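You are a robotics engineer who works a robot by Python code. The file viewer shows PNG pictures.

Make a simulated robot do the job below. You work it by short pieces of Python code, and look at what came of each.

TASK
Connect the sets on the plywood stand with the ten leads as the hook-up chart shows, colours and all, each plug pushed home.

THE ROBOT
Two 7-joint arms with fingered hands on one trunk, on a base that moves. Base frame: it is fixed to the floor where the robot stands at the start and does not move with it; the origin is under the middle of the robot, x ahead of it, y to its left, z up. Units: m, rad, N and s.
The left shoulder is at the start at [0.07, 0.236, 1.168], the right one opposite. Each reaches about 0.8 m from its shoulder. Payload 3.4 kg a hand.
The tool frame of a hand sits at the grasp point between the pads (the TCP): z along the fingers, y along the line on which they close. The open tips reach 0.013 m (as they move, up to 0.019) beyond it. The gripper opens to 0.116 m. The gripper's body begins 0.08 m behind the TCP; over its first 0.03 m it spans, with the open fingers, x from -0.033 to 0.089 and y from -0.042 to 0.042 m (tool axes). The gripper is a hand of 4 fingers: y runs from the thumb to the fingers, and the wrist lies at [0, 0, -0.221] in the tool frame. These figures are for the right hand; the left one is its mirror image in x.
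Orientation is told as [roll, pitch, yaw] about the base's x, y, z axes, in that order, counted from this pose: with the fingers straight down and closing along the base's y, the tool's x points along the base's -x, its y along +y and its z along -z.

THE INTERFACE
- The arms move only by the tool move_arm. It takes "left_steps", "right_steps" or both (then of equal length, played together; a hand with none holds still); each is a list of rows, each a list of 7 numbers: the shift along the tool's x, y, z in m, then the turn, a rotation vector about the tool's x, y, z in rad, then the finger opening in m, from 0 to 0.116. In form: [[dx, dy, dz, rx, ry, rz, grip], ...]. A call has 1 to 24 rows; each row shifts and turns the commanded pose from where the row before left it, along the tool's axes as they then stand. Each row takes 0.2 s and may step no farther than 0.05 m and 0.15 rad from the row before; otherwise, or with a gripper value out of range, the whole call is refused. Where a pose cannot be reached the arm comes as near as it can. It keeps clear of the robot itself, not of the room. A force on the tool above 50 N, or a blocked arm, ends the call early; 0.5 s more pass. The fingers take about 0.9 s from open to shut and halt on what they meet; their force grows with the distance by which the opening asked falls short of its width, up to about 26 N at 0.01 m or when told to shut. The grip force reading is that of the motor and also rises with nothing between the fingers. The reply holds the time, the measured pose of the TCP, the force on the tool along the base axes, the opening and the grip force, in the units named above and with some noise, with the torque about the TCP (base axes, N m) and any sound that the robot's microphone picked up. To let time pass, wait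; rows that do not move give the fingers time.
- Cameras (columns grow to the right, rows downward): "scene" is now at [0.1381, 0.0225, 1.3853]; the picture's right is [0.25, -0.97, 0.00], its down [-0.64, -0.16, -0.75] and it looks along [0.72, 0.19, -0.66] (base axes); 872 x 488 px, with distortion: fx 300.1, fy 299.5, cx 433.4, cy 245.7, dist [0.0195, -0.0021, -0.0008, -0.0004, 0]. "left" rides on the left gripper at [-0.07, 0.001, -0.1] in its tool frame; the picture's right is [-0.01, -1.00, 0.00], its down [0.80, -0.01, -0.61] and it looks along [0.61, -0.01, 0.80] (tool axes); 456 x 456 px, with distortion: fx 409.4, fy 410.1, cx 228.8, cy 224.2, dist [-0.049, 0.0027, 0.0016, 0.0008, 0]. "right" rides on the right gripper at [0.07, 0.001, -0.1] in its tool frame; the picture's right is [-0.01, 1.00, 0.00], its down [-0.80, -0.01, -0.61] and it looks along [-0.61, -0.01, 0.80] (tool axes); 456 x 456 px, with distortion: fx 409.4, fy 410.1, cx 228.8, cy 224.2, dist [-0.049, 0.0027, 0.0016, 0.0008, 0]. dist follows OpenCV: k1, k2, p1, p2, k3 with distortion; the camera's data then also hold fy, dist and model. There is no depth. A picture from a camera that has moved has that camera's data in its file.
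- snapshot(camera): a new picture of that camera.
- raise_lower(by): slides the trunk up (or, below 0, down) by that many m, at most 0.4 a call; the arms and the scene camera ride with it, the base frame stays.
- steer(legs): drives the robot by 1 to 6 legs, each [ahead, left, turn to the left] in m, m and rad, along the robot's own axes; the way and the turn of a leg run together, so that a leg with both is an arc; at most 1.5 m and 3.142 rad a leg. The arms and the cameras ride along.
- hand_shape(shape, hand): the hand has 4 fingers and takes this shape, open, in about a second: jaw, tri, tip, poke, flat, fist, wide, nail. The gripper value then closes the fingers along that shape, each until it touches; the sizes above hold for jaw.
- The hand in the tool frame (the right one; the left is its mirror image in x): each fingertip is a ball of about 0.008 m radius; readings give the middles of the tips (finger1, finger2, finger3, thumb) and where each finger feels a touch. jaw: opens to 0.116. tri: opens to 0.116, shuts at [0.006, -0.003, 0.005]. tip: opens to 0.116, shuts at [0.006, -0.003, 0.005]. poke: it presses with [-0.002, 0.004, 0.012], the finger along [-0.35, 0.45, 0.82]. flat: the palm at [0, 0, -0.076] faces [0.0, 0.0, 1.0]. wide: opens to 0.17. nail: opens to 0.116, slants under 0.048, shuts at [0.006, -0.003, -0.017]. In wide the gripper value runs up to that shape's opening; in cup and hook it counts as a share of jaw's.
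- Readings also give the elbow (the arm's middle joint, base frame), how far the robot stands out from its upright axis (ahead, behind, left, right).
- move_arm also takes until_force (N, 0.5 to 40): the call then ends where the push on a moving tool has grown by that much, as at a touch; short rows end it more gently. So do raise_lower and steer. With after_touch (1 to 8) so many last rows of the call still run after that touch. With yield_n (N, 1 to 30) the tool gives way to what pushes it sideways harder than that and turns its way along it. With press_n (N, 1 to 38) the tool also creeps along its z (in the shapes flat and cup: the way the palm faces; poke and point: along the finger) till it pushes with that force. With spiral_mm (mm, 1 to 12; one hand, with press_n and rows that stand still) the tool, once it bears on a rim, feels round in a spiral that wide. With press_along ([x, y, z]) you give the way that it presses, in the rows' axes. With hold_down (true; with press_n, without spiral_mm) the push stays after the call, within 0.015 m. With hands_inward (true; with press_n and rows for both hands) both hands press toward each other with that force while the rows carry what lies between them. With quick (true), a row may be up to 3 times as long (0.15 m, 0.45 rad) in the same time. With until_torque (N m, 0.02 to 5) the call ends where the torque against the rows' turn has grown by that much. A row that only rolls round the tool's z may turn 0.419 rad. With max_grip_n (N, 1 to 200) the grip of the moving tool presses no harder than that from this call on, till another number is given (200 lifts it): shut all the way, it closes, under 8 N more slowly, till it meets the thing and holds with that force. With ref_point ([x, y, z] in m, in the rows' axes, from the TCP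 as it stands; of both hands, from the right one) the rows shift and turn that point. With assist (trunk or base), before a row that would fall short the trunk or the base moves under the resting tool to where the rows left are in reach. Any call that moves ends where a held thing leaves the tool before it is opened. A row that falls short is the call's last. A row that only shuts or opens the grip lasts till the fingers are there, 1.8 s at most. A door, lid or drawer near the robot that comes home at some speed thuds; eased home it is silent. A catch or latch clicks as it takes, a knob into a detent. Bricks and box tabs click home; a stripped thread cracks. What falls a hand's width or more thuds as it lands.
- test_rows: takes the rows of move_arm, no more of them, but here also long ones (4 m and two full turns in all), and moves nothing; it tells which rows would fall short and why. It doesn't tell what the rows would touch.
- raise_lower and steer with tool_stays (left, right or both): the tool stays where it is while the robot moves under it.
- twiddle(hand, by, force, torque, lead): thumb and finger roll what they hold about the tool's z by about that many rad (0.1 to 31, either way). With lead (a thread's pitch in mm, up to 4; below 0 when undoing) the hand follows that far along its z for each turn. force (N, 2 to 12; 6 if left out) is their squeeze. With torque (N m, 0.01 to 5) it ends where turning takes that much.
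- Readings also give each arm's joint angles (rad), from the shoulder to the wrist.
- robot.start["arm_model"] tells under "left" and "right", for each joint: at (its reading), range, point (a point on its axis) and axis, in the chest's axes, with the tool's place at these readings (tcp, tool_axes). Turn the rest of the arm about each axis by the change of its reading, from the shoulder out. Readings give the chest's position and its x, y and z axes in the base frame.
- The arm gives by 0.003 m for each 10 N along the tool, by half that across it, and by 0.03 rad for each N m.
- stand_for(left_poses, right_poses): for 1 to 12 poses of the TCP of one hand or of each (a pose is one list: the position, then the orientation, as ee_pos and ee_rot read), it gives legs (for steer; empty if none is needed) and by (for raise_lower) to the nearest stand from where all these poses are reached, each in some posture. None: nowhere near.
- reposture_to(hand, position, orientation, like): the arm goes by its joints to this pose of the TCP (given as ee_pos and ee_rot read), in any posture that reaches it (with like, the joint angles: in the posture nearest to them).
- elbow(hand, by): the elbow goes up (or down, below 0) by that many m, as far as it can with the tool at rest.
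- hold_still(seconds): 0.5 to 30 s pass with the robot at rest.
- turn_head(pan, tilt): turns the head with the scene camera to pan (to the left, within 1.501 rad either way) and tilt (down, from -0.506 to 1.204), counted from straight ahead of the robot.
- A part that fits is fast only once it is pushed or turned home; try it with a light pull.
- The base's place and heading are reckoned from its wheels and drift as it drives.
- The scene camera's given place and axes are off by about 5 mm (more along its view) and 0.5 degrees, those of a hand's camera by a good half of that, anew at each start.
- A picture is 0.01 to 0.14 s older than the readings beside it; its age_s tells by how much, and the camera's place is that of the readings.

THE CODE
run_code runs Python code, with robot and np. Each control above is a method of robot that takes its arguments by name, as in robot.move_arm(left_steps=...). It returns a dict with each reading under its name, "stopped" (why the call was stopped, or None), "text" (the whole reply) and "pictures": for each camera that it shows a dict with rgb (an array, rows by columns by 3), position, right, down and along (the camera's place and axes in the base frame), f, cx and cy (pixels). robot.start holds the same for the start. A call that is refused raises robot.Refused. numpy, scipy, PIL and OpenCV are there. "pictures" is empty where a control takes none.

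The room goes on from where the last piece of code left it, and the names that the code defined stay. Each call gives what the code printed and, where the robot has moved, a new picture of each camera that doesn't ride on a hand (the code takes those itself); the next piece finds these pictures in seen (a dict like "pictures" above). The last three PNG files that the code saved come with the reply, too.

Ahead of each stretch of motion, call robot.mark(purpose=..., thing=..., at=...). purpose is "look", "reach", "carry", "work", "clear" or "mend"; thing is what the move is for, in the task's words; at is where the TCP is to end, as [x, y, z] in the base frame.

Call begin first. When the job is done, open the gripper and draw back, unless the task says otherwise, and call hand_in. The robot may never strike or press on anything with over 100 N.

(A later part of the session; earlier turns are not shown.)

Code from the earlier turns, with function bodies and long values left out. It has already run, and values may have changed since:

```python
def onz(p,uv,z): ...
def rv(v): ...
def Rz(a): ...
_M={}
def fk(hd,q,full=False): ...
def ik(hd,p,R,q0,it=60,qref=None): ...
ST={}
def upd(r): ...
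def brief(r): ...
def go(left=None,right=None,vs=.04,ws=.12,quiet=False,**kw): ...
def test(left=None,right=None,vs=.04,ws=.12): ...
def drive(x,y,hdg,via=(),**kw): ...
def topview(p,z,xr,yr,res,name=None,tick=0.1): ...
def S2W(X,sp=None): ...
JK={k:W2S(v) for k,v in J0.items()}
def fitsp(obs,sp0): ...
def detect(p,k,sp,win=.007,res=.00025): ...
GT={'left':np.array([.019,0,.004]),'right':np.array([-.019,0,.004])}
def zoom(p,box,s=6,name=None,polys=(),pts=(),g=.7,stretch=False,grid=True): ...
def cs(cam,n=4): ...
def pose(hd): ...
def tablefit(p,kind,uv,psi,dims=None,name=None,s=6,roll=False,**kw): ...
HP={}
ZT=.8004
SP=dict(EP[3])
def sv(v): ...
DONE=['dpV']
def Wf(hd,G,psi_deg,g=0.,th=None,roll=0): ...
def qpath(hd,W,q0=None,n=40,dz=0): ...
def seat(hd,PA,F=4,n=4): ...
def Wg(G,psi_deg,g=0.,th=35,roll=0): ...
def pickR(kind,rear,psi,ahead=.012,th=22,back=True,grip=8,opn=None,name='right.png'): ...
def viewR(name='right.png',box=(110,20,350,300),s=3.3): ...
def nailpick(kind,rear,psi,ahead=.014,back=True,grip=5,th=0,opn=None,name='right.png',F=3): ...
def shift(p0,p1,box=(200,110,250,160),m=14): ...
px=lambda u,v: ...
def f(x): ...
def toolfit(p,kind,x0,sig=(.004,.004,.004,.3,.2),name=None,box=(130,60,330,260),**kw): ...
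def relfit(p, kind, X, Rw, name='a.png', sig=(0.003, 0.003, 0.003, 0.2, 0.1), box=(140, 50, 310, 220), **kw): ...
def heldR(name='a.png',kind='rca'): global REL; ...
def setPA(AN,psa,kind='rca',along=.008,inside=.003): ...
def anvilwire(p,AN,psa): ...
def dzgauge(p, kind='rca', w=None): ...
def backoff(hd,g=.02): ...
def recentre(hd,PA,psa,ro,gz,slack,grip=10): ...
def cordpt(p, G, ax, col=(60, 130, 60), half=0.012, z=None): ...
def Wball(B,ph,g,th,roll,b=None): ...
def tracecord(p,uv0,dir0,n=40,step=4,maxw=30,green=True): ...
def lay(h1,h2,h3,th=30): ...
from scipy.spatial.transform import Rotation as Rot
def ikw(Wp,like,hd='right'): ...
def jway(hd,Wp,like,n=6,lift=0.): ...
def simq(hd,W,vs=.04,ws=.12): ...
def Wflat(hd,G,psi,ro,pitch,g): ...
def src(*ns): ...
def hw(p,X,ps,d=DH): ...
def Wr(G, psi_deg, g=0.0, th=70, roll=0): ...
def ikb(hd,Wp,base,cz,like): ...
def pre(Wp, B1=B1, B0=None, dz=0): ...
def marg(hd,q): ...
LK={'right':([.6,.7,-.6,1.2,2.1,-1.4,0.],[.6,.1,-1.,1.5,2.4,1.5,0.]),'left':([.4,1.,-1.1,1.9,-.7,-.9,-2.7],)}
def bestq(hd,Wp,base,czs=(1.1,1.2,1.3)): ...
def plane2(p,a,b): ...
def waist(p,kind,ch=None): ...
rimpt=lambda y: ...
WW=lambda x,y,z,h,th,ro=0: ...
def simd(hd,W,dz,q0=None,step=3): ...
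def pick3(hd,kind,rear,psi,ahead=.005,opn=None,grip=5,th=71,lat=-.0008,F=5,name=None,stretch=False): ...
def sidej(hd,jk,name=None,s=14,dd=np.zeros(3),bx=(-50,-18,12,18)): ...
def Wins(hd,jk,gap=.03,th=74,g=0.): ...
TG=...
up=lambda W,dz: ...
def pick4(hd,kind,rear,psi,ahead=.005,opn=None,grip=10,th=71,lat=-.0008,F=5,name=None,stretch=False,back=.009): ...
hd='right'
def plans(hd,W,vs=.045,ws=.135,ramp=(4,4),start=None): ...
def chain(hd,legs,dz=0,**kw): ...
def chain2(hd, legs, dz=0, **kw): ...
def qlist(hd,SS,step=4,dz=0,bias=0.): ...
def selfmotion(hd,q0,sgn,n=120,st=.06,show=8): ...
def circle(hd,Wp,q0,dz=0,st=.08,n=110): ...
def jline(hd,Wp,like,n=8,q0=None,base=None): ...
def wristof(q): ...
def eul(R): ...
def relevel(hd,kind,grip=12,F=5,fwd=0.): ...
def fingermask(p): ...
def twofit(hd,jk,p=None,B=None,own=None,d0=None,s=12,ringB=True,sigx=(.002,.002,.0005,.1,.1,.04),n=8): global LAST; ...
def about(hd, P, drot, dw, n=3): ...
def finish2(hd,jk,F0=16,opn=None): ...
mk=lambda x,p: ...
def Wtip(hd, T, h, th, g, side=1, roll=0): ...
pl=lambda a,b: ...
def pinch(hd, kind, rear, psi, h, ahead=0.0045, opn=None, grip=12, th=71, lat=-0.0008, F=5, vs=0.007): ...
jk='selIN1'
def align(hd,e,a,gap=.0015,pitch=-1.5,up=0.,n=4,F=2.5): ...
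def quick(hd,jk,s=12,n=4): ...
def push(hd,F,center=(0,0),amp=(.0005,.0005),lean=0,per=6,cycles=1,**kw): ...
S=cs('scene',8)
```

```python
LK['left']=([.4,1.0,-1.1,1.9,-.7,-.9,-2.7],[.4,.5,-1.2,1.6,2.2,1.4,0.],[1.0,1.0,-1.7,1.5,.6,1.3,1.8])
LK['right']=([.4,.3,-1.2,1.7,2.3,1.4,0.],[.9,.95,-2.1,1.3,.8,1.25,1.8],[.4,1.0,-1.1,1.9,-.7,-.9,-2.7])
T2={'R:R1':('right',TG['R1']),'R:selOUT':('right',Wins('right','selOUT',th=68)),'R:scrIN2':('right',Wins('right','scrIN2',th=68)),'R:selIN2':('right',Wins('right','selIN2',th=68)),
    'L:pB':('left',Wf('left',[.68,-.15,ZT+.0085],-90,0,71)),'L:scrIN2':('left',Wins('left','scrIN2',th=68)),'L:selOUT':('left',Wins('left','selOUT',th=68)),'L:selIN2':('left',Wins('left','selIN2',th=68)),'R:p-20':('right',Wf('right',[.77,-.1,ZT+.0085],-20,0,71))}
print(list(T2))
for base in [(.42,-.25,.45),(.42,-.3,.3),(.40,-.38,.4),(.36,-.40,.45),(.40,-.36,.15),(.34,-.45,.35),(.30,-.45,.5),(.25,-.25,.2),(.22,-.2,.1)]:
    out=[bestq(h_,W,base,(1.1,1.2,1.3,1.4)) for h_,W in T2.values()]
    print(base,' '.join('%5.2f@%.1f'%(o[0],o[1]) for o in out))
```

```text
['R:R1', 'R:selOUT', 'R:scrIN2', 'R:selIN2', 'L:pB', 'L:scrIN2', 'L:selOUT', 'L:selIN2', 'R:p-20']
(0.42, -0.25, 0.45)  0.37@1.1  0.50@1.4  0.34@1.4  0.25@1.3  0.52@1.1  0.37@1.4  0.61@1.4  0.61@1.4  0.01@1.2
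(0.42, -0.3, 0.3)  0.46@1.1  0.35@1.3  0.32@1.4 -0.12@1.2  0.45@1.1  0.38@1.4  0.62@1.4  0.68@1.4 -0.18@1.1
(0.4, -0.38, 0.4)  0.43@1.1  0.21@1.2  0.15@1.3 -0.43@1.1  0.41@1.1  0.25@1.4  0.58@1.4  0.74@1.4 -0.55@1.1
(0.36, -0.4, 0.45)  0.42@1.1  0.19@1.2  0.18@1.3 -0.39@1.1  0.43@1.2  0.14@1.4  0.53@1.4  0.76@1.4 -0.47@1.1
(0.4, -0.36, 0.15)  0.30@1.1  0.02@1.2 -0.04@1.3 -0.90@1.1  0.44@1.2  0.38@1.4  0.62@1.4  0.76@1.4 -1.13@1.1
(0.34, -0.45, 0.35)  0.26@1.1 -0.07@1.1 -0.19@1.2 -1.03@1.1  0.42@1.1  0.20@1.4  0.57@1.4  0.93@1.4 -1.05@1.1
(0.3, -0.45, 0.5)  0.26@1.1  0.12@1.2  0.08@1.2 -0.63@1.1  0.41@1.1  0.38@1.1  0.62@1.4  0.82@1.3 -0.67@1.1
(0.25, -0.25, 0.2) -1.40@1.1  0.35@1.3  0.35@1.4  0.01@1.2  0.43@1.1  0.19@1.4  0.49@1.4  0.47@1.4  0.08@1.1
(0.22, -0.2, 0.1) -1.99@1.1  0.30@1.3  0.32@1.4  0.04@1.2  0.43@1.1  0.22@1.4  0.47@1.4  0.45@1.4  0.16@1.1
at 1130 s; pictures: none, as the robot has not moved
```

```python
B1=np.array([.415,-.235,.47]);CZ=1.10
print(bestq('right',TG['R1'],B1,(1.08,1.1,1.13)),ST['chest position'],[ (k,ST[k]) for k in ST if 'stand' in k or 'out' in k])
dzt=CZ-ST['chest position'][2]
HVR=Wf('right',[.955,-.585,.865],86,.024,71);PKL=Wf('left',[.70,.29,1.04],-42,.06,90)
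o,R=pose('right')
WR=[(o+sv([-.03,0,.008]),R,.028),Wf('right',[.765,-.01,.975],15,.028,76),Wf('right',[.805,-.22,.94],62,.026,76),pre(HVR,B1,dz=dzt)]
WL=[pre(PKL,B1,dz=dzt)]
print(WR[-1][0],WL[-1][0],WL[-1][0]-WL[-1][1][:,2]*.221)
r=test(right=WR,left=WL);qpath('right',WR);qpath('left',WL)
def simb(hd,Ws,base,cz,q0,n=6,bias=.0):
    c=np.array([base[0]+.003,base[1]+.002,cz]);A=Rz(base[2]);q=np.array(q0,float);rg=_M[hd][5];mid=rg.mean(1)
    q,e=ik(hd,A.T@(Ws[0][0]-c),A.T@Ws[0][1],q)
    for a,b in zip(Ws[:-1],Ws[1:]):
        w=Rot.from_matrix(a[1].T@b[1]).as_rotvec();em=0
        for u in np.linspace(0,1,n+1)[1:]:
            q,e=ik(hd,A.T@(a[0]+(b[0]-a[0])*u-c),A.T@a[1]@rv(w*u),q+bias*(mid-q)*((2*(q-mid)/(rg[:,1]-rg[:,0]))**2));em=max(em,e)
        print(np.round(b[0]+b[1]@GT[hd],2),np.round(q,2),'%.3f'%em,'elb',np.round(c+A@fk(hd,q,True)[2][3],2))
    return q
hd='right'
CAR=[WW(.983,-.553,.81,88,71),WW(.975,-.53,1.0,86,78),WW(.97,-.49,1.37,85,92),WW(.84,-.33,1.38,85,92),WW(.705,-.15,1.37,85,92),WW(.70,-.11,1.31,85,92),WW(.70,.0,1.21,82,90),WW(.70,.10,1.07,75,84),WW(.72,.10,.96,55,76),WW(.75,.0,.88,25,70),WW(.78,-.10,.83,5,68)]
for q0 in([.9,.95,-2.1,.7,.8,1.6,2.0],[.8,.8,-1.,.7,2.5,-1.7,0.]):
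    print();simb('right',CAR,B1,CZ,q0)
```

```text
(np.float64(0.29771907223289396), 1.08, array([ 0.7236,  1.4821, -1.45  ,  0.777 ,  0.0305,  1.7094,  2.5076])) [0.3406, -0.1518, 1.1803] [('stands out', [0.558, 0.263, 0.547, 0.294]), ("right joints allow a turn about the tool's z of", [0.349, -3.142]), ("left joints allow a turn about the tool's z of", [2.269, -3.665]), ('right hand out of reach, approached as far as the arm can', 'row 6 (row 6: joint 1, 2 at its end (1 is at the shoulder); short by 0.026 m and 0.07 rad)')]
[ 0.8051 -0.5985  0.9646] [0.7151 0.3096 1.1393] [0.5814 0.4855 1.1393]
21 rows: left hand would fall short: row 16, 18, 20 (row 16: joint 3, 5 at its end (1 is at the shoulder); short by 0.007 m and 0.017 rad; another posture of the arm reaches the last pose; with assist the robot looks for a place from which the rows are in reach)
left fingertips at the last pose, as now bent (base frame): [[0.749, 0.33, 1.157], [0.748, 0.33, 1.119], [0.687, 0.285, 1.12], [0.688, 0.284, 1.158]]
right fingertips at the last pose, as now bent (base frame): [[0.827, -0.595, 0.98], [0.825, -0.606, 0.944], [0.783, -0.595, 0.944], [0.787, -0.583, 0.98]]
[0.83 0.07 0.96] [ 0.6  -0.16 -1.24  1.43  2.3   1.55 -0.19] 0.0001 [ 0.6  -0.25  0.97]
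[ 0.77 -0.02  0.99] [ 0.46  0.28 -1.27  2.19  2.42  1.59 -0.44] 0.0001 [ 0.61 -0.37  0.94]
[ 0.79 -0.14  0.97] [ 0.38  1.22 -1.08  2.48  2.65  0.71 -0.11] 0.0000 [ 0.59 -0.58  1.08]
[ 0.81 -0.26  0.96] [ 0.16  1.79 -0.91  2.23  0.87  0.49  1.87] 0.0000 [ 0.56 -0.62  1.22]
[ 0.81 -0.41  0.96] [ 0.03  2.   -1.    1.85  0.61  1.06  2.15] 0.0000 [ 0.55 -0.61  1.27]
[ 0.81 -0.58  0.96] [-0.08  1.78 -0.96  1.09  0.37  1.62  2.36] 0.0000 [ 0.56 -0.62  1.21]
[ 0.81 -0.6   0.96] [-0.08  1.7  -0.89  0.93  0.29  1.71  2.42] 0.0002 [ 0.56 -0.62  1.19]
[0.74 0.21 1.01] [ 1.35  1.19 -1.9   1.38 -2.86 -1.32 -0.59] 0.0000 [0.39 0.36 1.14]
[0.72 0.28 1.1 ] [ 2.16  1.4  -2.52  1.5  -2.86 -1.26 -0.38] 0.0000 [0.33 0.37 1.2 ]
[0.72 0.31 1.14] [ 2.28  1.39 -2.57  1.4  -2.86 -1.31 -0.29] 0.0168 [0.33 0.37 1.2 ]

[ 0.98 -0.53  1.  ] [ 1.48  1.85 -1.63  1.25 -0.15  1.61  3.  ] 0.000 elb [ 0.67 -0.68  1.1 ]
[ 0.97 -0.49  1.37] [-0.05  2.57 -0.92  1.12  1.34  2.01  3.  ] 0.058 elb [ 0.68 -0.55  1.32]
[ 0.84 -0.33  1.38] [ 0.65  2.57 -0.51  1.96  1.    1.22  3.  ] 0.070 elb [ 0.55 -0.61  1.29]
[ 0.7  -0.15  1.37] [0.76 2.57 0.2  2.38 1.48 0.49 3.  ] 0.069 elb [ 0.53 -0.61  1.29]
[ 0.7  -0.11  1.31] [0.7  2.57 0.3  2.45 1.5  0.41 3.  ] 0.036 elb [ 0.53 -0.6   1.3 ]
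[0.7  0.   1.21] [-0.05  2.57  0.8   2.47  2.86  0.46  1.39] 0.018 elb [ 0.67 -0.52  1.34]
[0.7  0.1  1.07] [-1.15  2.57  1.15  2.36  2.86  0.77  0.56] 0.083 elb [ 0.84 -0.42  1.19]
[0.72 0.1  0.96] [-1.15  2.57  0.9   2.42  2.86  0.97  0.62] 0.146 elb [ 0.85 -0.43  1.18]
[0.75 0.   0.88] [-1.15  2.57  0.59  2.51  2.86  1.35  0.82] 0.186 elb [ 0.85 -0.43  1.18]
[ 0.78 -0.1   0.83] [-1.15  2.57  0.32  2.51  2.86  1.52  1.08] 0.200 elb [ 0.85 -0.44  1.17]

[ 0.98 -0.53  1.  ] [-0.9   1.23  1.09  1.25  2.68 -1.67  0.07] 0.000 elb [ 0.66 -0.67  1.05]
[ 0.97 -0.49  1.37] [-0.65  1.79  1.65  0.84  2.68 -1.71  0.84] 0.000 elb [ 0.75 -0.62  1.17]
[ 0.84 -0.33  1.38] [-0.6   1.55  1.7   1.82  2.61 -1.1   1.28] 0.000 elb [ 0.72 -0.65  1.12]
[ 0.7  -0.15  1.37] [-0.48  1.89  1.69  2.25  2.04 -0.61  2.13] 0.000 elb [ 0.74 -0.62  1.2 ]
[ 0.7  -0.11  1.31] [-0.49  1.92  1.55  2.44  1.64 -0.46  2.48] 0.000 elb [ 0.75 -0.61  1.21]
[0.7  0.   1.21] [-1.15  2.37  1.81  2.46  0.71 -0.79  3.  ] 0.007 elb [ 0.83 -0.48  1.19]
[0.7  0.1  1.07] [-1.15  2.57  1.49  2.29  0.59 -0.73  3.  ] 0.082 elb [ 0.84 -0.42  1.2 ]
[0.72 0.1  0.96] [-1.15  2.57  1.35  2.3   0.68 -0.91  3.  ] 0.150 elb [ 0.84 -0.42  1.19]
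[0.75 0.   0.88] [-1.15  2.57  1.32  2.29  0.91 -1.28  3.  ] 0.212 elb [ 0.84 -0.42  1.19]
[ 0.78 -0.1   0.83] [-1.15  2.57  1.24  2.18  1.05 -1.48  3.  ] 0.261 elb [ 0.84 -0.42  1.19]
at 1130 s; pictures: scene
```

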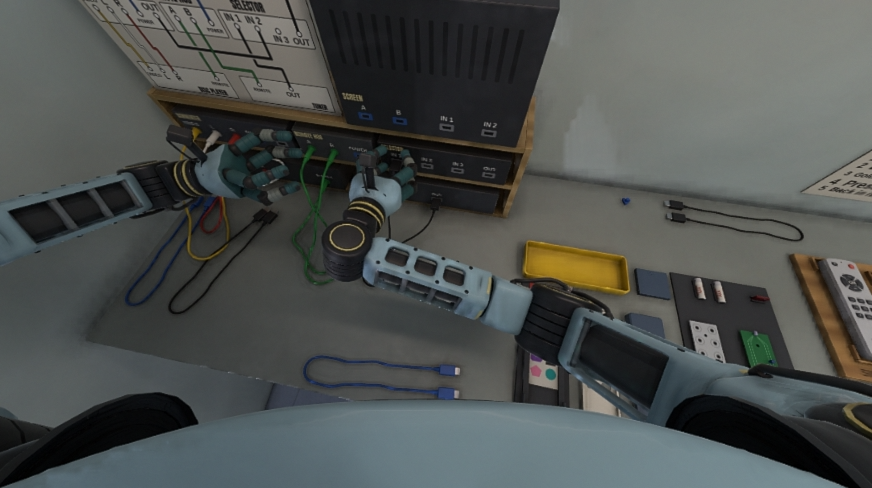

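```python
def simb2(hd,Ws,base,cz,q0,n=6,bias=0.):
    c=np.array([base[0]+.003,base[1]+.002,cz]);A=Rz(base[2]);q=np.array(q0,float);rg=_M[hd][5];mid=rg.mean(1);em=0;mm=9;Q=[]
    for a,b in zip(Ws[:-1],Ws[1:]):
        w=Rot.from_matrix(a[1].T@b[1]).as_rotvec()
        for u in np.linspace(0,1,n+1)[1:]:
            q,e=ik(hd,A.T@(a[0]+(b[0]-a[0])*u-c),A.T@a[1]@rv(w*u),q+bias*(mid-q)*((2*(q-mid)/(rg[:,1]-rg[:,0]))**2),it=25);em=max(em,e);mm=min(mm,marg(hd,q));Q.append(q)
    return em,mm,np.array(Q)
def postures(hd,W,base,cz,q3s,n=0):
    c=np.array([base[0]+.003,base[1]+.002,cz]);A=Rz(base[2]);out=[]
    for q3 in q3s:
        for wr in((1.8,-1.6,.5),(-1.,1.6,2.8),(.5,1.6,2.2),(2.6,-1.6,-.5)):
            like=np.array([.4,.9,q3,.8,*wr]);q,e=ik(hd,A.T@(W[0]-c),A.T@W[1],like)
            if e<1e-3 and not any(np.abs(q-o[0]).max()<.25 for o in out): out.append((q,c+A@fk(hd,q,True)[2][3]))
    return out
for q,el in postures('right',CAR[0],B1,CZ,(-2.3,-1.8,-1.2,-.6,0,.5,1.)):
    em,mm,Q=simb2('right',CAR,B1,CZ,q);print(np.round(q,2),'elb z %.2f'%el[2],'err %.3f marg %.2f q2max %.2f'%(em,mm,Q[:,1].max()),np.round(Q[-1],2))
```

```text
[ 1.15  1.43 -2.08  0.74  0.23  1.69  2.42] elb z 1.06 err 0.200 marg 0.00 q2max 2.57 [-1.15  2.57  0.32  2.51  2.86  1.52  1.08]
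[ 0.69  1.44 -1.48  0.74  0.08  1.68  2.48] elb z 1.05 err 0.200 marg 0.00 q2max 2.57 [-1.15  2.57  0.32  2.51  2.86  1.52  1.08]
[-0.02  1.35 -0.4   0.74  2.86 -1.7  -0.53] elb z 1.03 err 0.261 marg 0.00 q2max 2.57 [-1.15  2.57  1.24  2.18  1.05 -1.48  3.  ]
[ 0.24  1.42 -0.86  0.74 -0.08  1.68  2.54] elb z 1.04 err 0.200 marg 0.00 q2max 2.57 [-1.15  2.57  0.32  2.51  2.86  1.52  1.08]
[ 0.49  1.44 -1.21  0.74  0.02  1.68  2.5 ] elb z 1.05 err 0.200 marg 0.00 q2max 2.57 [-1.15  2.57  0.32  2.51  2.86  1.52  1.08]
[-0.08  1.3  -0.23  0.74 -0.39  1.71  2.65] elb z 1.02 err 0.200 marg 0.00 q2max 2.57 [-1.15  2.57  0.32  2.51  2.86  1.52  1.08]
[-0.03  1.03  0.4   0.74  2.11 -1.87 -0.3 ] elb z 0.97 err 0.261 marg 0.00 q2max 2.57 [-1.15  2.57  1.24  2.18  1.05 -1.48  3.  ]
[-0.08  1.12  0.23  0.74 -0.82  1.81  2.79] elb z 0.98 err 0.200 marg 0.00 q2max 2.57 [-1.15  2.57  0.32  2.51  2.86  1.52  1.08]
[-0.12  1.22  0.02  0.74  2.55 -1.75 -0.42] elb z 1.00 err 0.261 marg 0.00 q2max 2.57 [-1.15  2.57  1.24  2.18  1.05 -1.48  3.  ]
[ 0.08  0.92  0.61  0.74  1.82 -1.97 -0.25] elb z 0.95 err 0.261 marg 0.00 q2max 2.57 [-1.15  2.57  1.24  2.18  1.05 -1.48  3.  ]
[-0.    1.01  0.45  0.74 -1.1   1.89  2.86] elb z 0.96 err 0.200 marg 0.00 q2max 2.57 [-1.15  2.57  0.32  2.51  2.86  1.52  1.08]
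at 1130 s; pictures: none, as the robot has not moved
```

```python
def allpost(hd,W,base,cz,N=60,seed=0):
    c=np.array([base[0]+.003,base[1]+.002,cz]);A=Rz(base[2]);rg=_M[hd][5];rs=np.random.RandomState(seed);out=[]
    for i in range(N):
        like=rg[:,0]+(rg[:,1]-rg[:,0])*rs.rand(7);like[1]=rs.uniform(-.3,1.4);like[0]=rs.uniform(-.8,2.2)
        q,e=ik(hd,A.T@(W[0]-c),A.T@W[1],like,it=40)
        if e<1e-3 and q[1]<1.55 and not any(np.abs(q-o[0]).max()<.5 for o in out): out.append((q,c+A@fk(hd,q,True)[2][3]))
    return sorted(out,key=lambda o:o[1][2])
for W in CAR[2:3]+CAR[3:5]+CAR[6:9]+CAR[10:]:
    print(np.round(W[0]+W[1]@GT['right'],2))
    for q,el in allpost('right',W,B1,CZ,40): print('   ',np.round(q,2),np.round(el,2),'%.2f'%marg('right',q))
```

```text
[ 0.97 -0.49  1.37]
    [ 1.82  1.17 -0.28  0.84  2.14 -1.87  1.02] [ 0.79 -0.59  1.15] 0.14
    [ 1.78  1.06 -0.    0.84 -1.23  1.96 -2.08] [ 0.8  -0.57  1.16] 0.05
    [ 1.9   1.24 -0.51  0.84 -0.85  1.81 -2.17] [ 0.78 -0.6   1.16] 0.19
    [ 2.67  1.35 -1.76  0.84  2.76 -1.69  0.8 ] [ 0.74 -0.63  1.18] 0.10
[ 0.84 -0.33  1.38]
    [ 1.19  1.19  0.18  1.82  2.2  -1.33  1.56] [ 0.79 -0.6   1.09] 0.66
    [ 1.17  1.22  0.17  1.82 -0.91  1.31 -1.6 ] [ 0.78 -0.6   1.09] 0.69
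    [ 1.43  0.68  0.36  1.82  1.76 -1.78  1.75] [ 0.85 -0.48  1.1 ] 0.23
    [ 1.45  0.63  0.38  1.82 -1.42  1.82 -1.38] [ 0.85 -0.47  1.1 ] 0.18
    [ 0.57  1.54  0.55  1.82 -0.57  1.11 -1.83] [ 0.72 -0.65  1.12] 0.69
    [ 0.15  1.55  0.96  1.82  2.59 -1.1   1.3 ] [ 0.72 -0.65  1.12] 0.27
    [-1.01  1.55  2.11  1.82  2.62 -1.09  1.28] [ 0.72 -0.65  1.12] 0.14
    [-1.15  1.55  2.24  1.82 -0.52  1.09 -1.87] [ 0.72 -0.66  1.12] 0.00
[ 0.7  -0.15  1.37]
    [ 1.56 -0.11  0.08  2.25  1.04 -1.99  2.09] [ 0.81 -0.27  1.13] 0.02
    [ 1.56 -0.11  0.08  2.25 -2.1   1.99 -1.05] [ 0.82 -0.27  1.13] 0.02
    [ 1.6   0.55 -0.18  2.25 -1.71  1.42 -0.85] [ 0.86 -0.43  1.14] 0.26
    [ 1.61  0.61 -0.22  2.25  1.47 -1.36  2.3 ] [ 0.85 -0.45  1.14] 0.26
    [ 2.28  1.21 -1.04  2.25  1.91 -0.73  2.21] [ 0.77 -0.6   1.19] 0.26
    [ 2.65  1.25 -1.44  2.25 -1.1   0.62 -1.01] [ 0.74 -0.61  1.2 ] 0.26
    [ 2.82  1.25 -1.62  2.25  2.1  -0.57  2.09] [ 0.73 -0.62  1.21] 0.14
[0.7  0.   1.21]
    [ 0.68 -0.4  -0.53  2.47  0.31 -1.65  1.66] [ 0.69 -0.23  0.92] 0.00
    [ 0.76 -0.27 -0.54  2.47 -2.75  1.6  -1.35] [ 0.72 -0.25  0.93] 0.04
    [ 1.26  0.41 -0.77  2.47  0.66 -1.2   2.46] [ 0.85 -0.38  1.04] 0.04
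    [ 1.37  0.5  -0.85  2.47 -2.46  1.13 -0.58] [ 0.86 -0.4   1.07] 0.04
    [ 1.9   0.75 -1.28  2.47 -2.48  0.84 -0.15] [ 0.84 -0.47  1.18] 0.04
    [ 1.92  0.75 -1.29  2.47  0.66 -0.83  3.  ] [ 0.84 -0.47  1.18] 0.00
    [ 2.29  0.78 -1.61  2.47  0.57 -0.69 -2.99] [ 0.81 -0.49  1.24] 0.01
    [ 2.97  0.6  -2.18  2.47  0.09 -0.51 -2.13] [ 0.7  -0.51  1.33] 0.00
[0.7  0.1  1.07]
    [ 0.15 -0.4  -0.86  2.24 -0.1  -1.16  1.48] [ 0.58 -0.28  0.86] 0.00
    [ 1.1   0.21 -1.23  2.24  0.1  -1.16  2.59] [ 0.82 -0.33  0.99] 0.28
    [ 1.8   0.29 -1.68  2.24  0.18 -1.07 -3.  ] [ 0.84 -0.34  1.16] 0.00
    [ 2.45  0.08 -2.07  2.24  0.17 -0.96 -2.29] [ 0.75 -0.33  1.3 ] 0.28
    [ 2.95 -0.26 -2.26  2.24  0.09 -0.88 -1.6 ] [ 0.6  -0.3   1.35] 0.02
[0.72 0.1  0.96]
    [ 0.08 -0.26 -1.03  2.07  2.51  1.11 -1.17] [ 0.57 -0.31  0.84] 0.14
    [-0.16 -0.4  -0.98  2.07 -0.69 -0.96  1.75] [ 0.51 -0.31  0.86] 0.00
    [ 0.78  0.03 -1.35  2.07  2.82  1.44 -0.53] [ 0.75 -0.31  0.91] 0.05
    [ 1.09  0.08 -1.52  2.07 -0.15 -1.5   2.89] [ 0.8  -0.3   0.98] 0.12
    [ 1.62  0.02 -1.82  2.07  0.16 -1.5  -2.91] [ 0.82 -0.27  1.11] 0.09
    [ 1.83 -0.04 -1.93  2.07 -2.86  1.46  0.42] [ 0.8  -0.26  1.16] 0.00
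    [ 2.51 -0.4  -2.16  2.07  0.61 -1.15 -2.08] [ 0.66 -0.23  1.29] 0.00
[ 0.78 -0.1   0.83]
    [-0.13  0.01 -1.06  2.09 -1.27 -1.58  2.66] [ 0.55 -0.4   0.83] 0.34
    [ 0.34  0.19 -1.36  2.09  2.25  1.99 -0.26] [ 0.68 -0.39  0.84] 0.02
    [-0.64 -0.36 -0.84  2.09 -1.65 -1.02  2.6 ] [ 0.41 -0.37  0.89] 0.04
    [-0.69 -0.4  -0.83  2.09  1.45  0.97 -0.54] [ 0.4  -0.36  0.9 ] 0.00
    [ 1.77 -0.22 -2.24  2.09  0.93 -1.96 -1.93] [ 0.78 -0.22  1.14] 0.04
    [ 1.9  -0.33 -2.29  2.09 -2.08  1.84  1.3 ] [ 0.75 -0.21  1.17] 0.08
at 1130 s; pictures: none, as the robot has not moved
```

```python
hd='right'
MID=Wf('right',[.785,-.15,.925],80,.026,76);PKL=Wf('left',[.71,.235,1.10],-50,.06,90)
o,R=pose('right')
WR=[(o+sv([-.03,0,.008]),R,.028),Wf('right',[.755,.0,.965],20,.028,76),pre(MID,B1)]
WL=[pre(PKL,B1)]
print(WR[-1][0],WL[-1][0],WL[-1][0]-WL[-1][1][:,2]*.221)
r=test(right=WR,left=WL);Q,e=simq('right',WR);print(np.round(Q[::3],2),e)
GO=[MID,WW(.83,-.32,.91,104,76),WW(.91,-.49,.915,98,74),WW(.96,-.585,.94,88,71)]
q=simb('right',GO,B1,1.18,Q[-1])
q=simb('right',[up(GO[-1],-.08),WW(.983,-.553,.81,88,71)],B1,1.10,q)
DRAG=[WW(.983,-.553,1.13,88,71),WW(.90,-.44,1.14,100,90),WW(.80,-.30,1.15,108,100),WW(.772,-.1,1.15,97,100),WW(.77,.12,1.15,88,100)]
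q=simb('right',DRAG,B1,1.42,q)
```

```text
[ 0.719  -0.1411  0.9444] [0.7151 0.254  1.119 ] [0.6072 0.4468 1.119 ]
12 rows: left hand would fall short: row 10, 11 (row 10: joint 3, 5 at its end (1 is at the shoulder); short by 0.005 m and 0.0 rad; another posture of the arm reaches the last pose; with assist the robot looks for a place from which the rows are in reach)
right hand would fall short: row 8, 9, 10, 11 (row 8: joint 4 at its end (1 is at the shoulder); short by 0.019 m and 0.105 rad; another posture of the arm reaches the last pose; with assist the robot looks for a place from which the rows are in reach)
left fingertips at the last pose, as now bent (base frame): [[0.751, 0.269, 1.137], [0.751, 0.269, 1.099], [0.684, 0.233, 1.099], [0.685, 0.232, 1.137]]
right fingertips at the last pose, as now bent (base frame): [[0.74, -0.141, 0.962], [0.738, -0.149, 0.925], [0.697, -0.134, 0.924], [0.701, -0.126, 0.961]]
[[ 0.6  -0.16 -1.24  1.43  2.3   1.55 -0.19]
 [ 0.5   0.07 -1.31  1.93  2.34  1.61 -0.37]
 [ 0.44  0.59 -1.3   2.41  2.54  1.32 -0.41]
 [ 0.49  1.14 -1.33  2.51  2.52  0.71 -0.11]
 [ 0.38  1.44 -1.19  2.45  1.81  0.23  0.65]] 0.014937766063373463
[ 0.83 -0.32  0.91] [ 0.3   1.74 -1.1   1.94  0.07  1.02  2.35] 0.000 elb [ 0.71 -0.66  1.2 ]
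[ 0.91 -0.49  0.92] [ 0.28  1.72 -1.15  1.32  0.12  1.53  2.35] 0.000 elb [ 0.72 -0.66  1.2 ]
[ 0.96 -0.58  0.94] [ 0.29  1.63 -1.11  0.86  0.13  1.74  2.48] 0.000 elb [ 0.72 -0.65  1.17]
[ 0.98 -0.55  0.81] [ 0.37  1.43 -1.05  0.74 -0.03  1.68  2.52] 0.000 elb [ 0.74 -0.64  1.05]
[ 0.9  -0.44  1.14] [ 0.23  1.5  -1.1   1.22  0.19  1.65  2.3 ] 0.000 elb [ 0.73 -0.65  1.38]
[ 0.8  -0.3   1.15] [ 0.2   1.46 -1.12  1.73  0.18  1.36  2.17] 0.000 elb [ 0.73 -0.64  1.37]
[ 0.77 -0.1   1.15] [ 0.27  1.04 -1.1   1.95  0.24  0.64  2.03] 0.000 elb [ 0.73 -0.59  1.27]
[0.77 0.12 1.15] [ 0.41  0.27 -1.08  1.51  0.2   0.26  1.87] 0.000 elb [ 0.72 -0.4   1.18]
at 1130 s; pictures: scene
```

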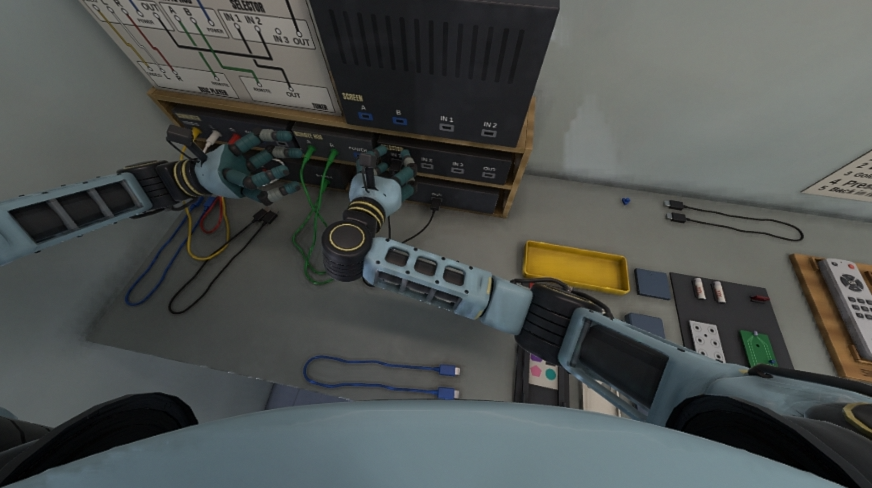

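```python
THING='second black lead, first plug'
MID=Wf('right',[.772,-.09,.905],95,.026,78);PKL=Wf('left',[.715,.225,1.075],-44,.06,88)
WR=[(o+sv([-.03,0,.008]),R,.028),Wf('right',[.755,.02,.95],25,.028,78),Wf('right',[.735,-.035,.915],62,.028,78),pre(MID,B1)]
WL=[pre(PKL,B1)]
r=test(right=WR,left=WL)
if 'right hand would' not in r['text']:
    robot.mark(purpose='reach',thing=THING,at=TG['R1'][0].tolist())
    r=go(right=WR,left=WL,vs=.035)
    S=cs('scene',4);topview(S,ZT+.004,(.5,.95),(-.3,.3),.0006,'a.png',tick=.05)
```

```text
14 rows: left hand would fall short: row 11, 12, 13 (row 11: joint 3, 5 at its end (1 is at the shoulder); short by 0.006 m and 0.017 rad; another posture of the arm reaches the last pose; with assist the robot looks for a place from which the rows are in reach)
left fingertips at the last pose, as now bent (base frame): [[0.753, 0.261, 1.112], [0.752, 0.262, 1.074], [0.689, 0.219, 1.074], [0.691, 0.217, 1.112]]
right fingertips at the last pose, as now bent (base frame): [[0.737, -0.076, 0.942], [0.738, -0.083, 0.905], [0.694, -0.078, 0.905], [0.696, -0.071, 0.942]]
t=1133.4 stopped=None
 l p=[0.7256, 0.2376, 1.0712] e=[-2.828, -1.568, 1.829] F=[-0.2, -0.6, 0.1] gap=0.0591 gf=0.2 elb=[0.3271, 0.3648, 1.1925] q=[2.09, 1.41, -2.49, 1.64, -2.88, -1.14, -0.46]
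 r p=[0.7301, -0.0457, 0.9305] e=[0.015, 1.368, -1.951] F=[0.0, 0.2, 0.3] gap=0.0277 gf=0.1 elb=[0.6215, -0.5423, 1.0402] q=[0.56, 1.0, -1.35, 2.29, 2.5, 0.38, -0.12]
  >> left hand out of reach, approached as far as the arm can: row 11 (row 11: joint 3, 5 at its end (1 is at the shoulder); short by 0.006 m and 0.017 rad) | left joints allow a turn about the tool's z of: [2.443, -3.491] | right joints allow a turn about the tool's z of: [3.491, -3.665]
at 1133 s; pictures: scene, a.png
```

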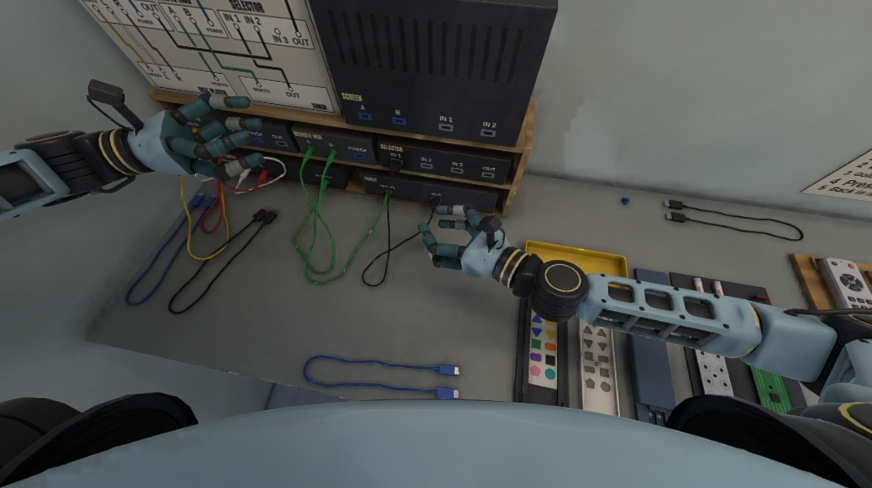

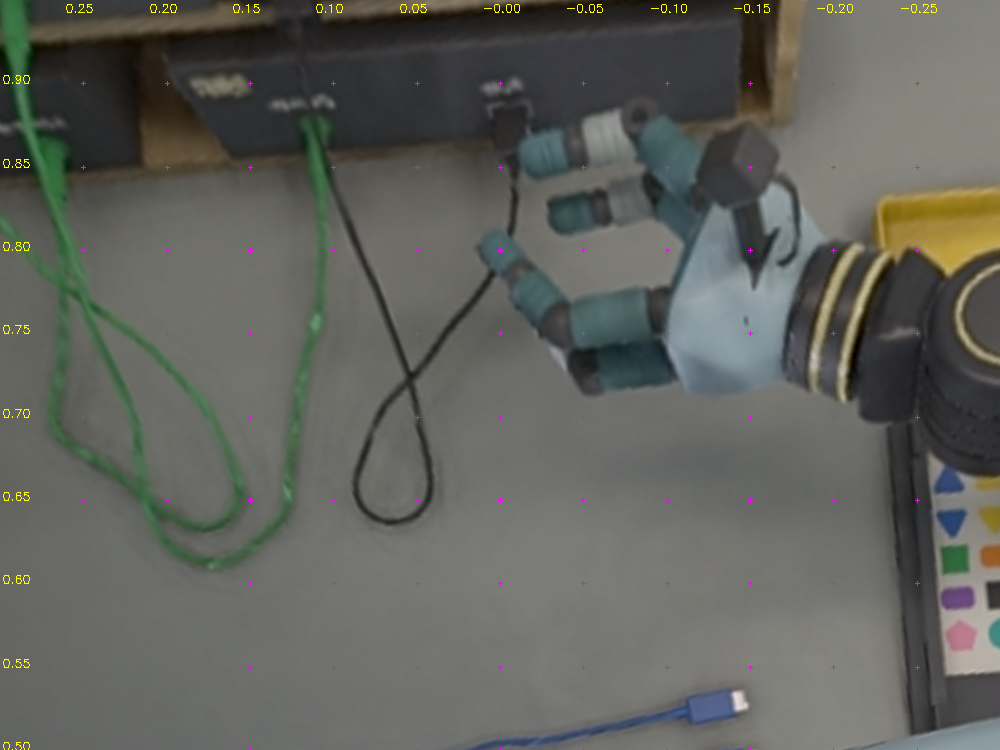

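```python
r=drive(*B1);brief(r)
def reloc(S,keys=('scrA','scrB','scrIN1','scrIN2','selIN2','selIN3','selOUT','hubP','cvOUT','cvP'),setit=True,win=.012):
    global SP
    obs=[]
    for k in keys:
        if k in DONE: continue
        d=detect(S,k,SP,win=win)
        if d and d[1]>.6: obs.append((S,k,d[0]));print(k,'%.2f'%d[1],np.round(np.array(d[2])*1e3,1),end=' | ')
    sp,res=fitsp(obs,SP);print('\n',sp,'rms %.2f'%np.sqrt((res**2).mean()),'shift at selOUT',np.round((S2W(JK['selOUT'],sp)-S2W(JK['selOUT']))*1e3,1),'at cvOUT',np.round((S2W(JK['cvOUT'],sp)-S2W(JK['cvOUT']))*1e3,1))
    if setit: SP.update(sp)
    return sp
S=cs('scene',8);sp=reloc(S,setit=False)
topview(S,ZT+.004,(.50,1.12),(-.9,.3),.001,'a.png')
```

```text
base [0.4175, -0.2385, 0.467] None
t=1135.3 stopped=None
 l p=[0.7212, 0.2185, 1.0706] e=[-2.963, -1.571, 2.153] F=[-0.1, 0.3, -0.5] gap=0.0591 gf=0.1 elb=[0.3086, 0.2711, 1.1919] q=[2.1, 1.41, -2.5, 1.64, -2.88, -1.14, -0.46]
 r p=[0.7799, -0.0573, 0.9316] e=[0.017, 1.369, -1.761] F=[0.0, -0.3, 0.1] gap=0.0277 gf=0.1 elb=[0.7678, -0.5666, 1.0427] q=[0.56, 1.0, -1.35, 2.29, 2.5, 0.38, -0.12]
scrA 0.91 [-1.8  1.6] | scrB 0.92 [-1.6  1.7] | scrIN1 0.98 [-1.2  1.9] | scrIN2 0.98 [-0.7  2.1] | selIN2 0.95 [-1.3  2.3] | selIN3 0.95 [-1.1  2.4] | selOUT 0.96 [-0.9  2.5] | hubP 0.82 [-1.9  2. ] | cvOUT 0.93 [-2.7  1.8] | cvP 0.66 [-2.8  1.5] | 
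 {'x': np.float64(0.8396065270693628), 'y': np.float64(0.24486837428700303), 'yaw': np.float64(0.08176719411813559)} rms 0.06 shift at selOUT [ 2.  -0.4  0. ] at cvOUT [ 1.5 -0.4  0. ]
at 1135 s; pictures: scene, a.png
```

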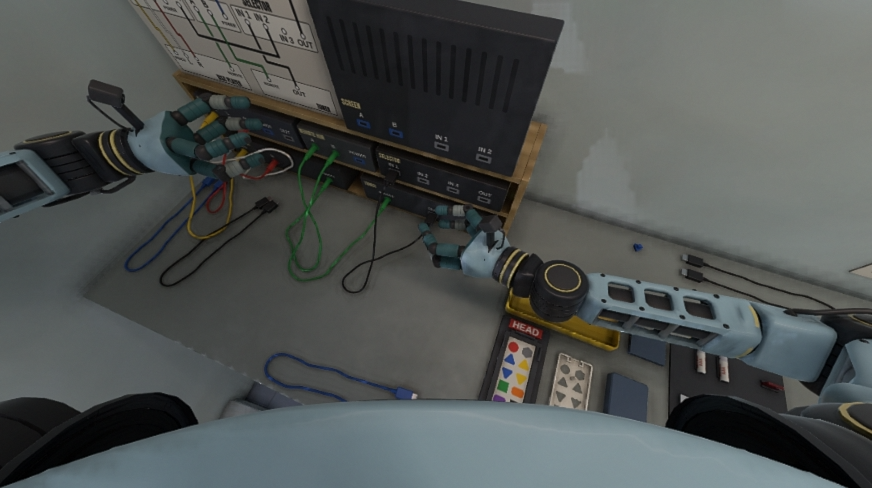

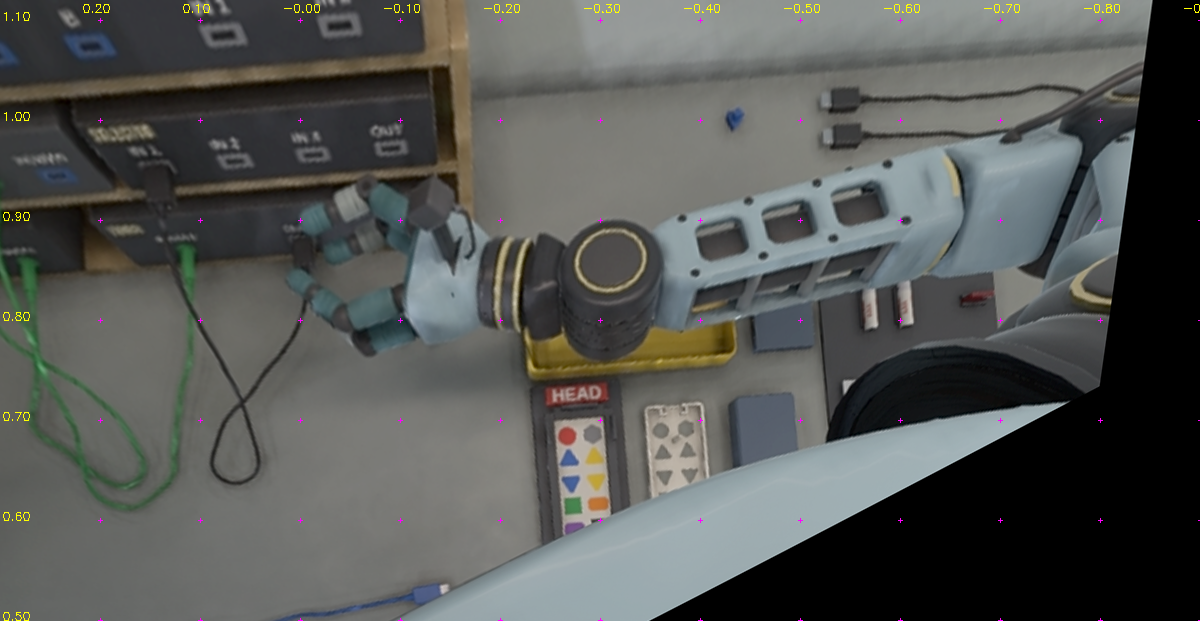

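```python
SP.update(sp)
GO=[Wf(hd,[.778,-.16,.905],98,.026,77),Wf(hd,[.83,-.32,.91],104,.025,76),Wf(hd,[.91,-.49,.915],98,.024,74),Wf(hd,[.968,-.578,.92],86,.024,71)]
r=test(right=GO);Q,e=simq(hd,GO);print(np.round(Q[::3],2),e)
if 'every row' in r['text']:
    r=go(right=GO,vs=.04)
    r=upd(robot.raise_lower(by=-.08));brief(r)
    p=cs(hd,4);zoom(p,(0,0,456,456),2,'right.png')
```

```text
16 rows: every row is in reach
right fingertips at the last pose, as now bent (base frame): [[0.99, -0.569, 0.955], [0.989, -0.58, 0.919], [0.945, -0.577, 0.919], [0.946, -0.565, 0.955]]
[[ 0.57  0.99 -1.36  2.27  2.52  0.38 -0.12]
 [-0.14  1.16 -0.54  2.24  2.33 -0.33 -0.02]
 [-0.91  1.31  0.27  2.12  2.74 -0.76 -0.4 ]
 [-1.07  1.19  0.6   1.84  2.69 -1.2  -0.36]
 [-1.04  1.22  0.65  1.46  2.74 -1.49 -0.42]
 [-0.81  1.36  0.41  0.98  2.86 -1.65 -0.48]] 0.00017430096487845484
t=1139.8 stopped=None
 l p=[0.7225, 0.2167, 1.0723] e=[-2.762, -1.57, 1.949] F=[0.1, -0.8, -0.2] gap=0.0591 gf=0.1 elb=[0.3092, 0.2726, 1.1917] q=[2.11, 1.4, -2.52, 1.64, -2.87, -1.14, -0.47]
 r p=[0.965, -0.5774, 0.9362] e=[-0.008, 1.235, -1.649] F=[-0.3, -0.5, 0.1] gap=0.0247 gf=0.1 elb=[0.6848, -0.6542, 1.0836] q=[-0.42, 1.16, 0.48, 0.88, 2.44, -1.78, -0.31]
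  >> right joints allow a turn about the tool's z of: [3.491, -2.793]
t=1141.3 stopped=None
 l p=[0.723, 0.2158, 0.9922] e=[-2.67, -1.572, 1.856] F=[1.4, -0.2, -0.8] gap=0.0591 gf=0.1 elb=[0.307, 0.2693, 1.1115] q=[2.09, 1.41, -2.49, 1.64, -2.88, -1.14, -0.45]
 r p=[0.9658, -0.576, 0.8561] e=[-0.01, 1.235, -1.649] F=[0.0, -0.8, 0.2] gap=0.0247 gf=0.0 elb=[0.6859, -0.6561, 1.0047] q=[-0.45, 1.18, 0.48, 0.89, 2.47, -1.76, -0.31]
at 1141 s; pictures: scene, right.png
```

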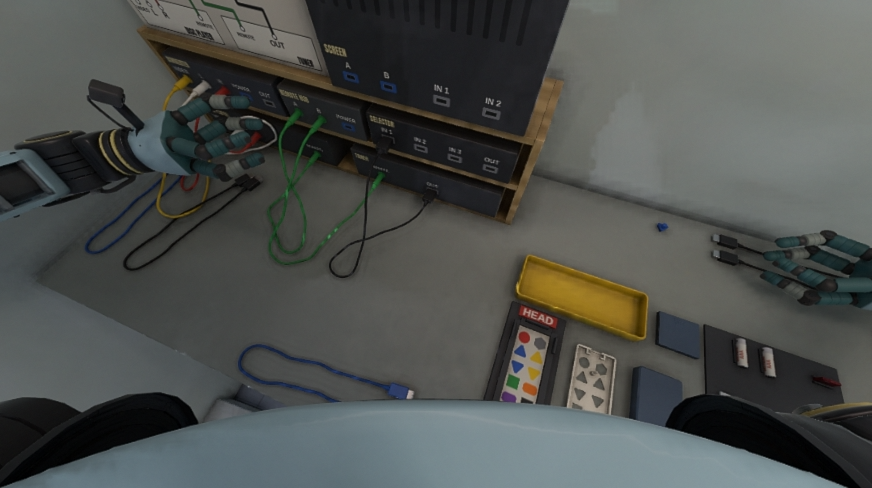

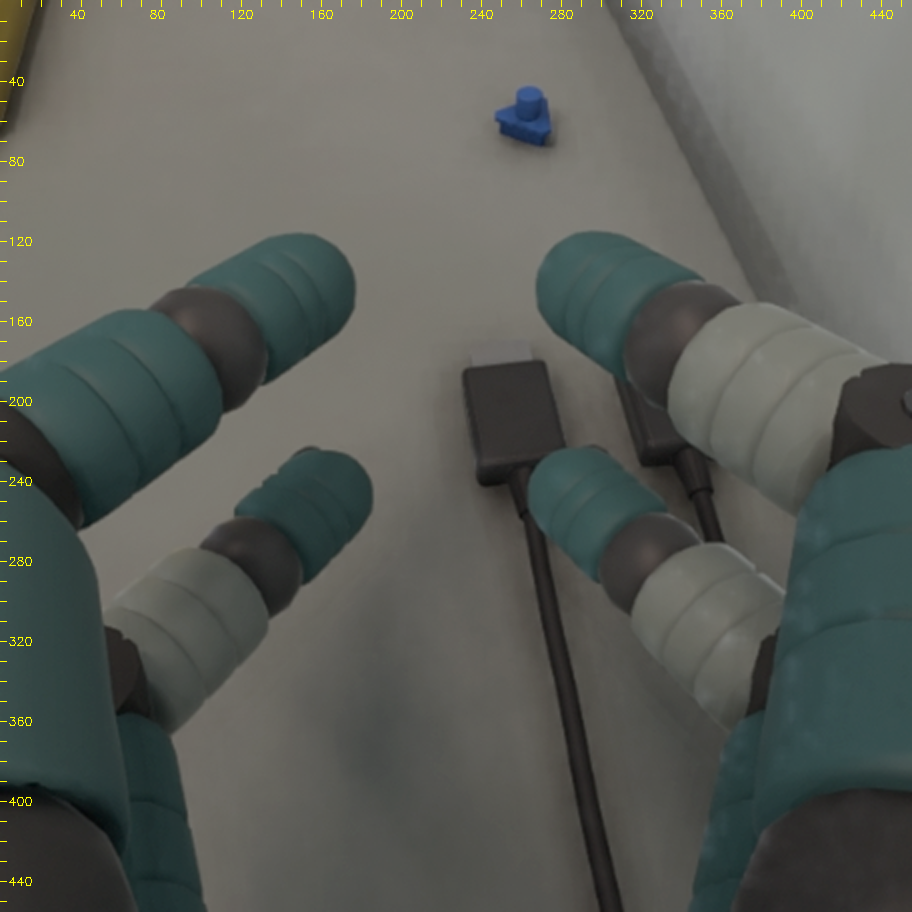

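```python
X,psi=tablefit(p,'hdmi',(260,234),np.radians(92),name='right.png',usepin=True)
Xo,psio=tablefit(p,'hdmi',(341,226),np.radians(92),usepin=True)
print('wall',[np.round(onz(p,uv,ZT),3).tolist() for uv in((308,2),(350,80),(384,145))],[np.round(onz(p,uv,ZT),3).tolist() for uv in((318,2),(360,80),(395,145))],'button',onz(p,(262,64),ZT+.002))
S=cs('scene',6);topview(S,ZT,(.9,1.12),(-.75,-.3),.0005,'a.png',tick=.05)
Wp=Wf(hd,X+Rz(psi)@[.0045,0,.003],np.degrees(psi)-2,0,71);print('wrist',Wp[0]-Wp[1][:,2]*.221);r=test(right=[Wp])
```

```text
edges 134 med 0.27 outl 0.04 bias -0.13; hdmi rear [ 0.9812 -0.5541  0.8056] psi 92.5
edges 57 med 0.27 outl 0.09 bias 0.40; hdmi rear [ 1.0174 -0.5521  0.8056] psi 92.7
wall [[1.039, -0.357, 0.8], [1.048, -0.447, 0.8], [1.052, -0.501, 0.8]] [[1.047, -0.357, 0.8], [1.054, -0.448, 0.8], [1.058, -0.502, 0.8]] button [ 0.9969 -0.4304  0.8024]
wrist [ 0.9827 -0.7562  0.8998]
3 rows: every row is in reach
right fingertips at the last pose, as now bent (base frame): [[1.001, -0.539, 0.845], [1.002, -0.55, 0.809], [0.96, -0.55, 0.809], [0.961, -0.538, 0.845]]
at 1141 s; pictures: scene, right.png, a.png
```

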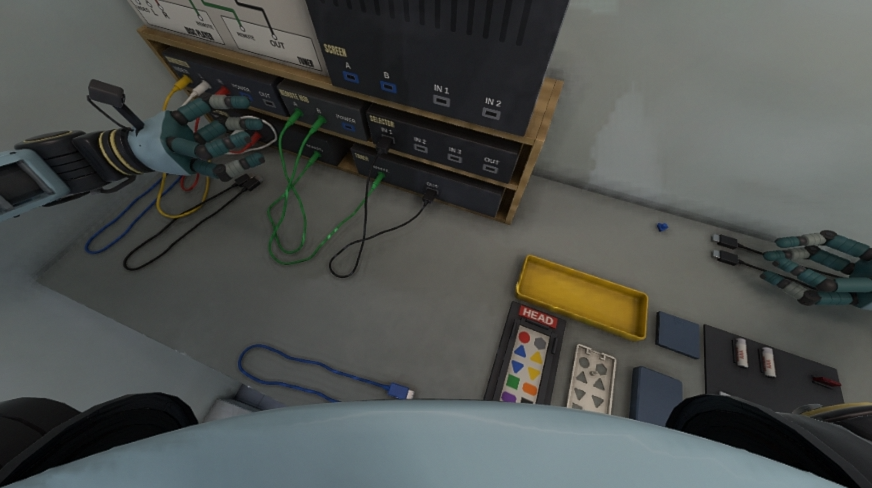

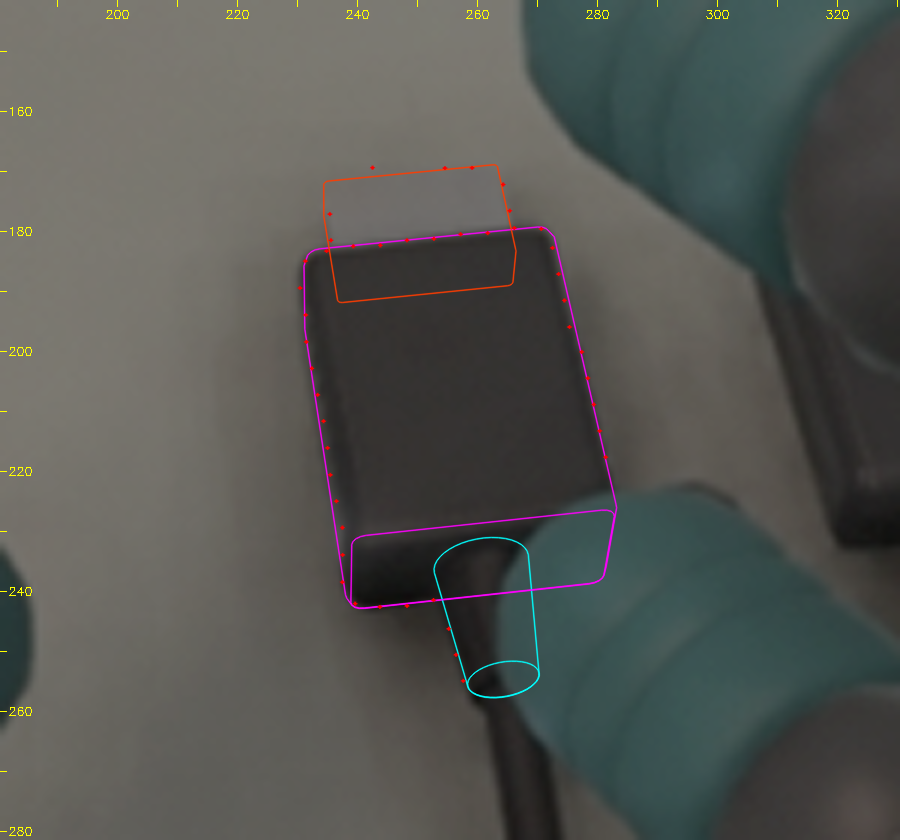

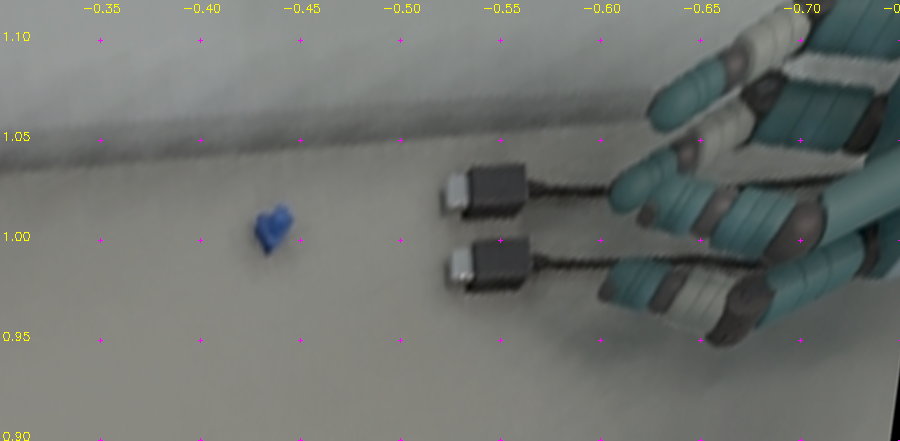

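```python
p=pick4(hd,'hdmi',X,psi,ahead=.0045,grip=12)
print(ST['right_joint angles'],ST['right_elbow'])
```

```text
off [-0.2  0.3 -2. ] G [ 0.9819 -0.5497  0.8066] [-2.0, -0.6, 3.4] [None, [-0.0189, 0.0084, 0.0036], [-0.0196, -0.013, 0.0076], None] [[0.0191, 0.0066, 0.0039], [-0.0191, 0.0141, 0.0044], [-0.0186, -0.0158, 0.0052], [0.0183, -0.0041, 0.0039]] 1146.2
edges 143 med 0.41 outl 0.10 bias 0.29; right hdmi ahead,left,dz mm [ 4.18  0.97 -2.25] ypr [ 1.2 -0.9  0. ]
[0.115, 1.127, 0.03, 0.627, 2.299, -1.887, -0.417] [0.7321, -0.6202, 0.9875]
at 1146 s; pictures: scene, right.png
```

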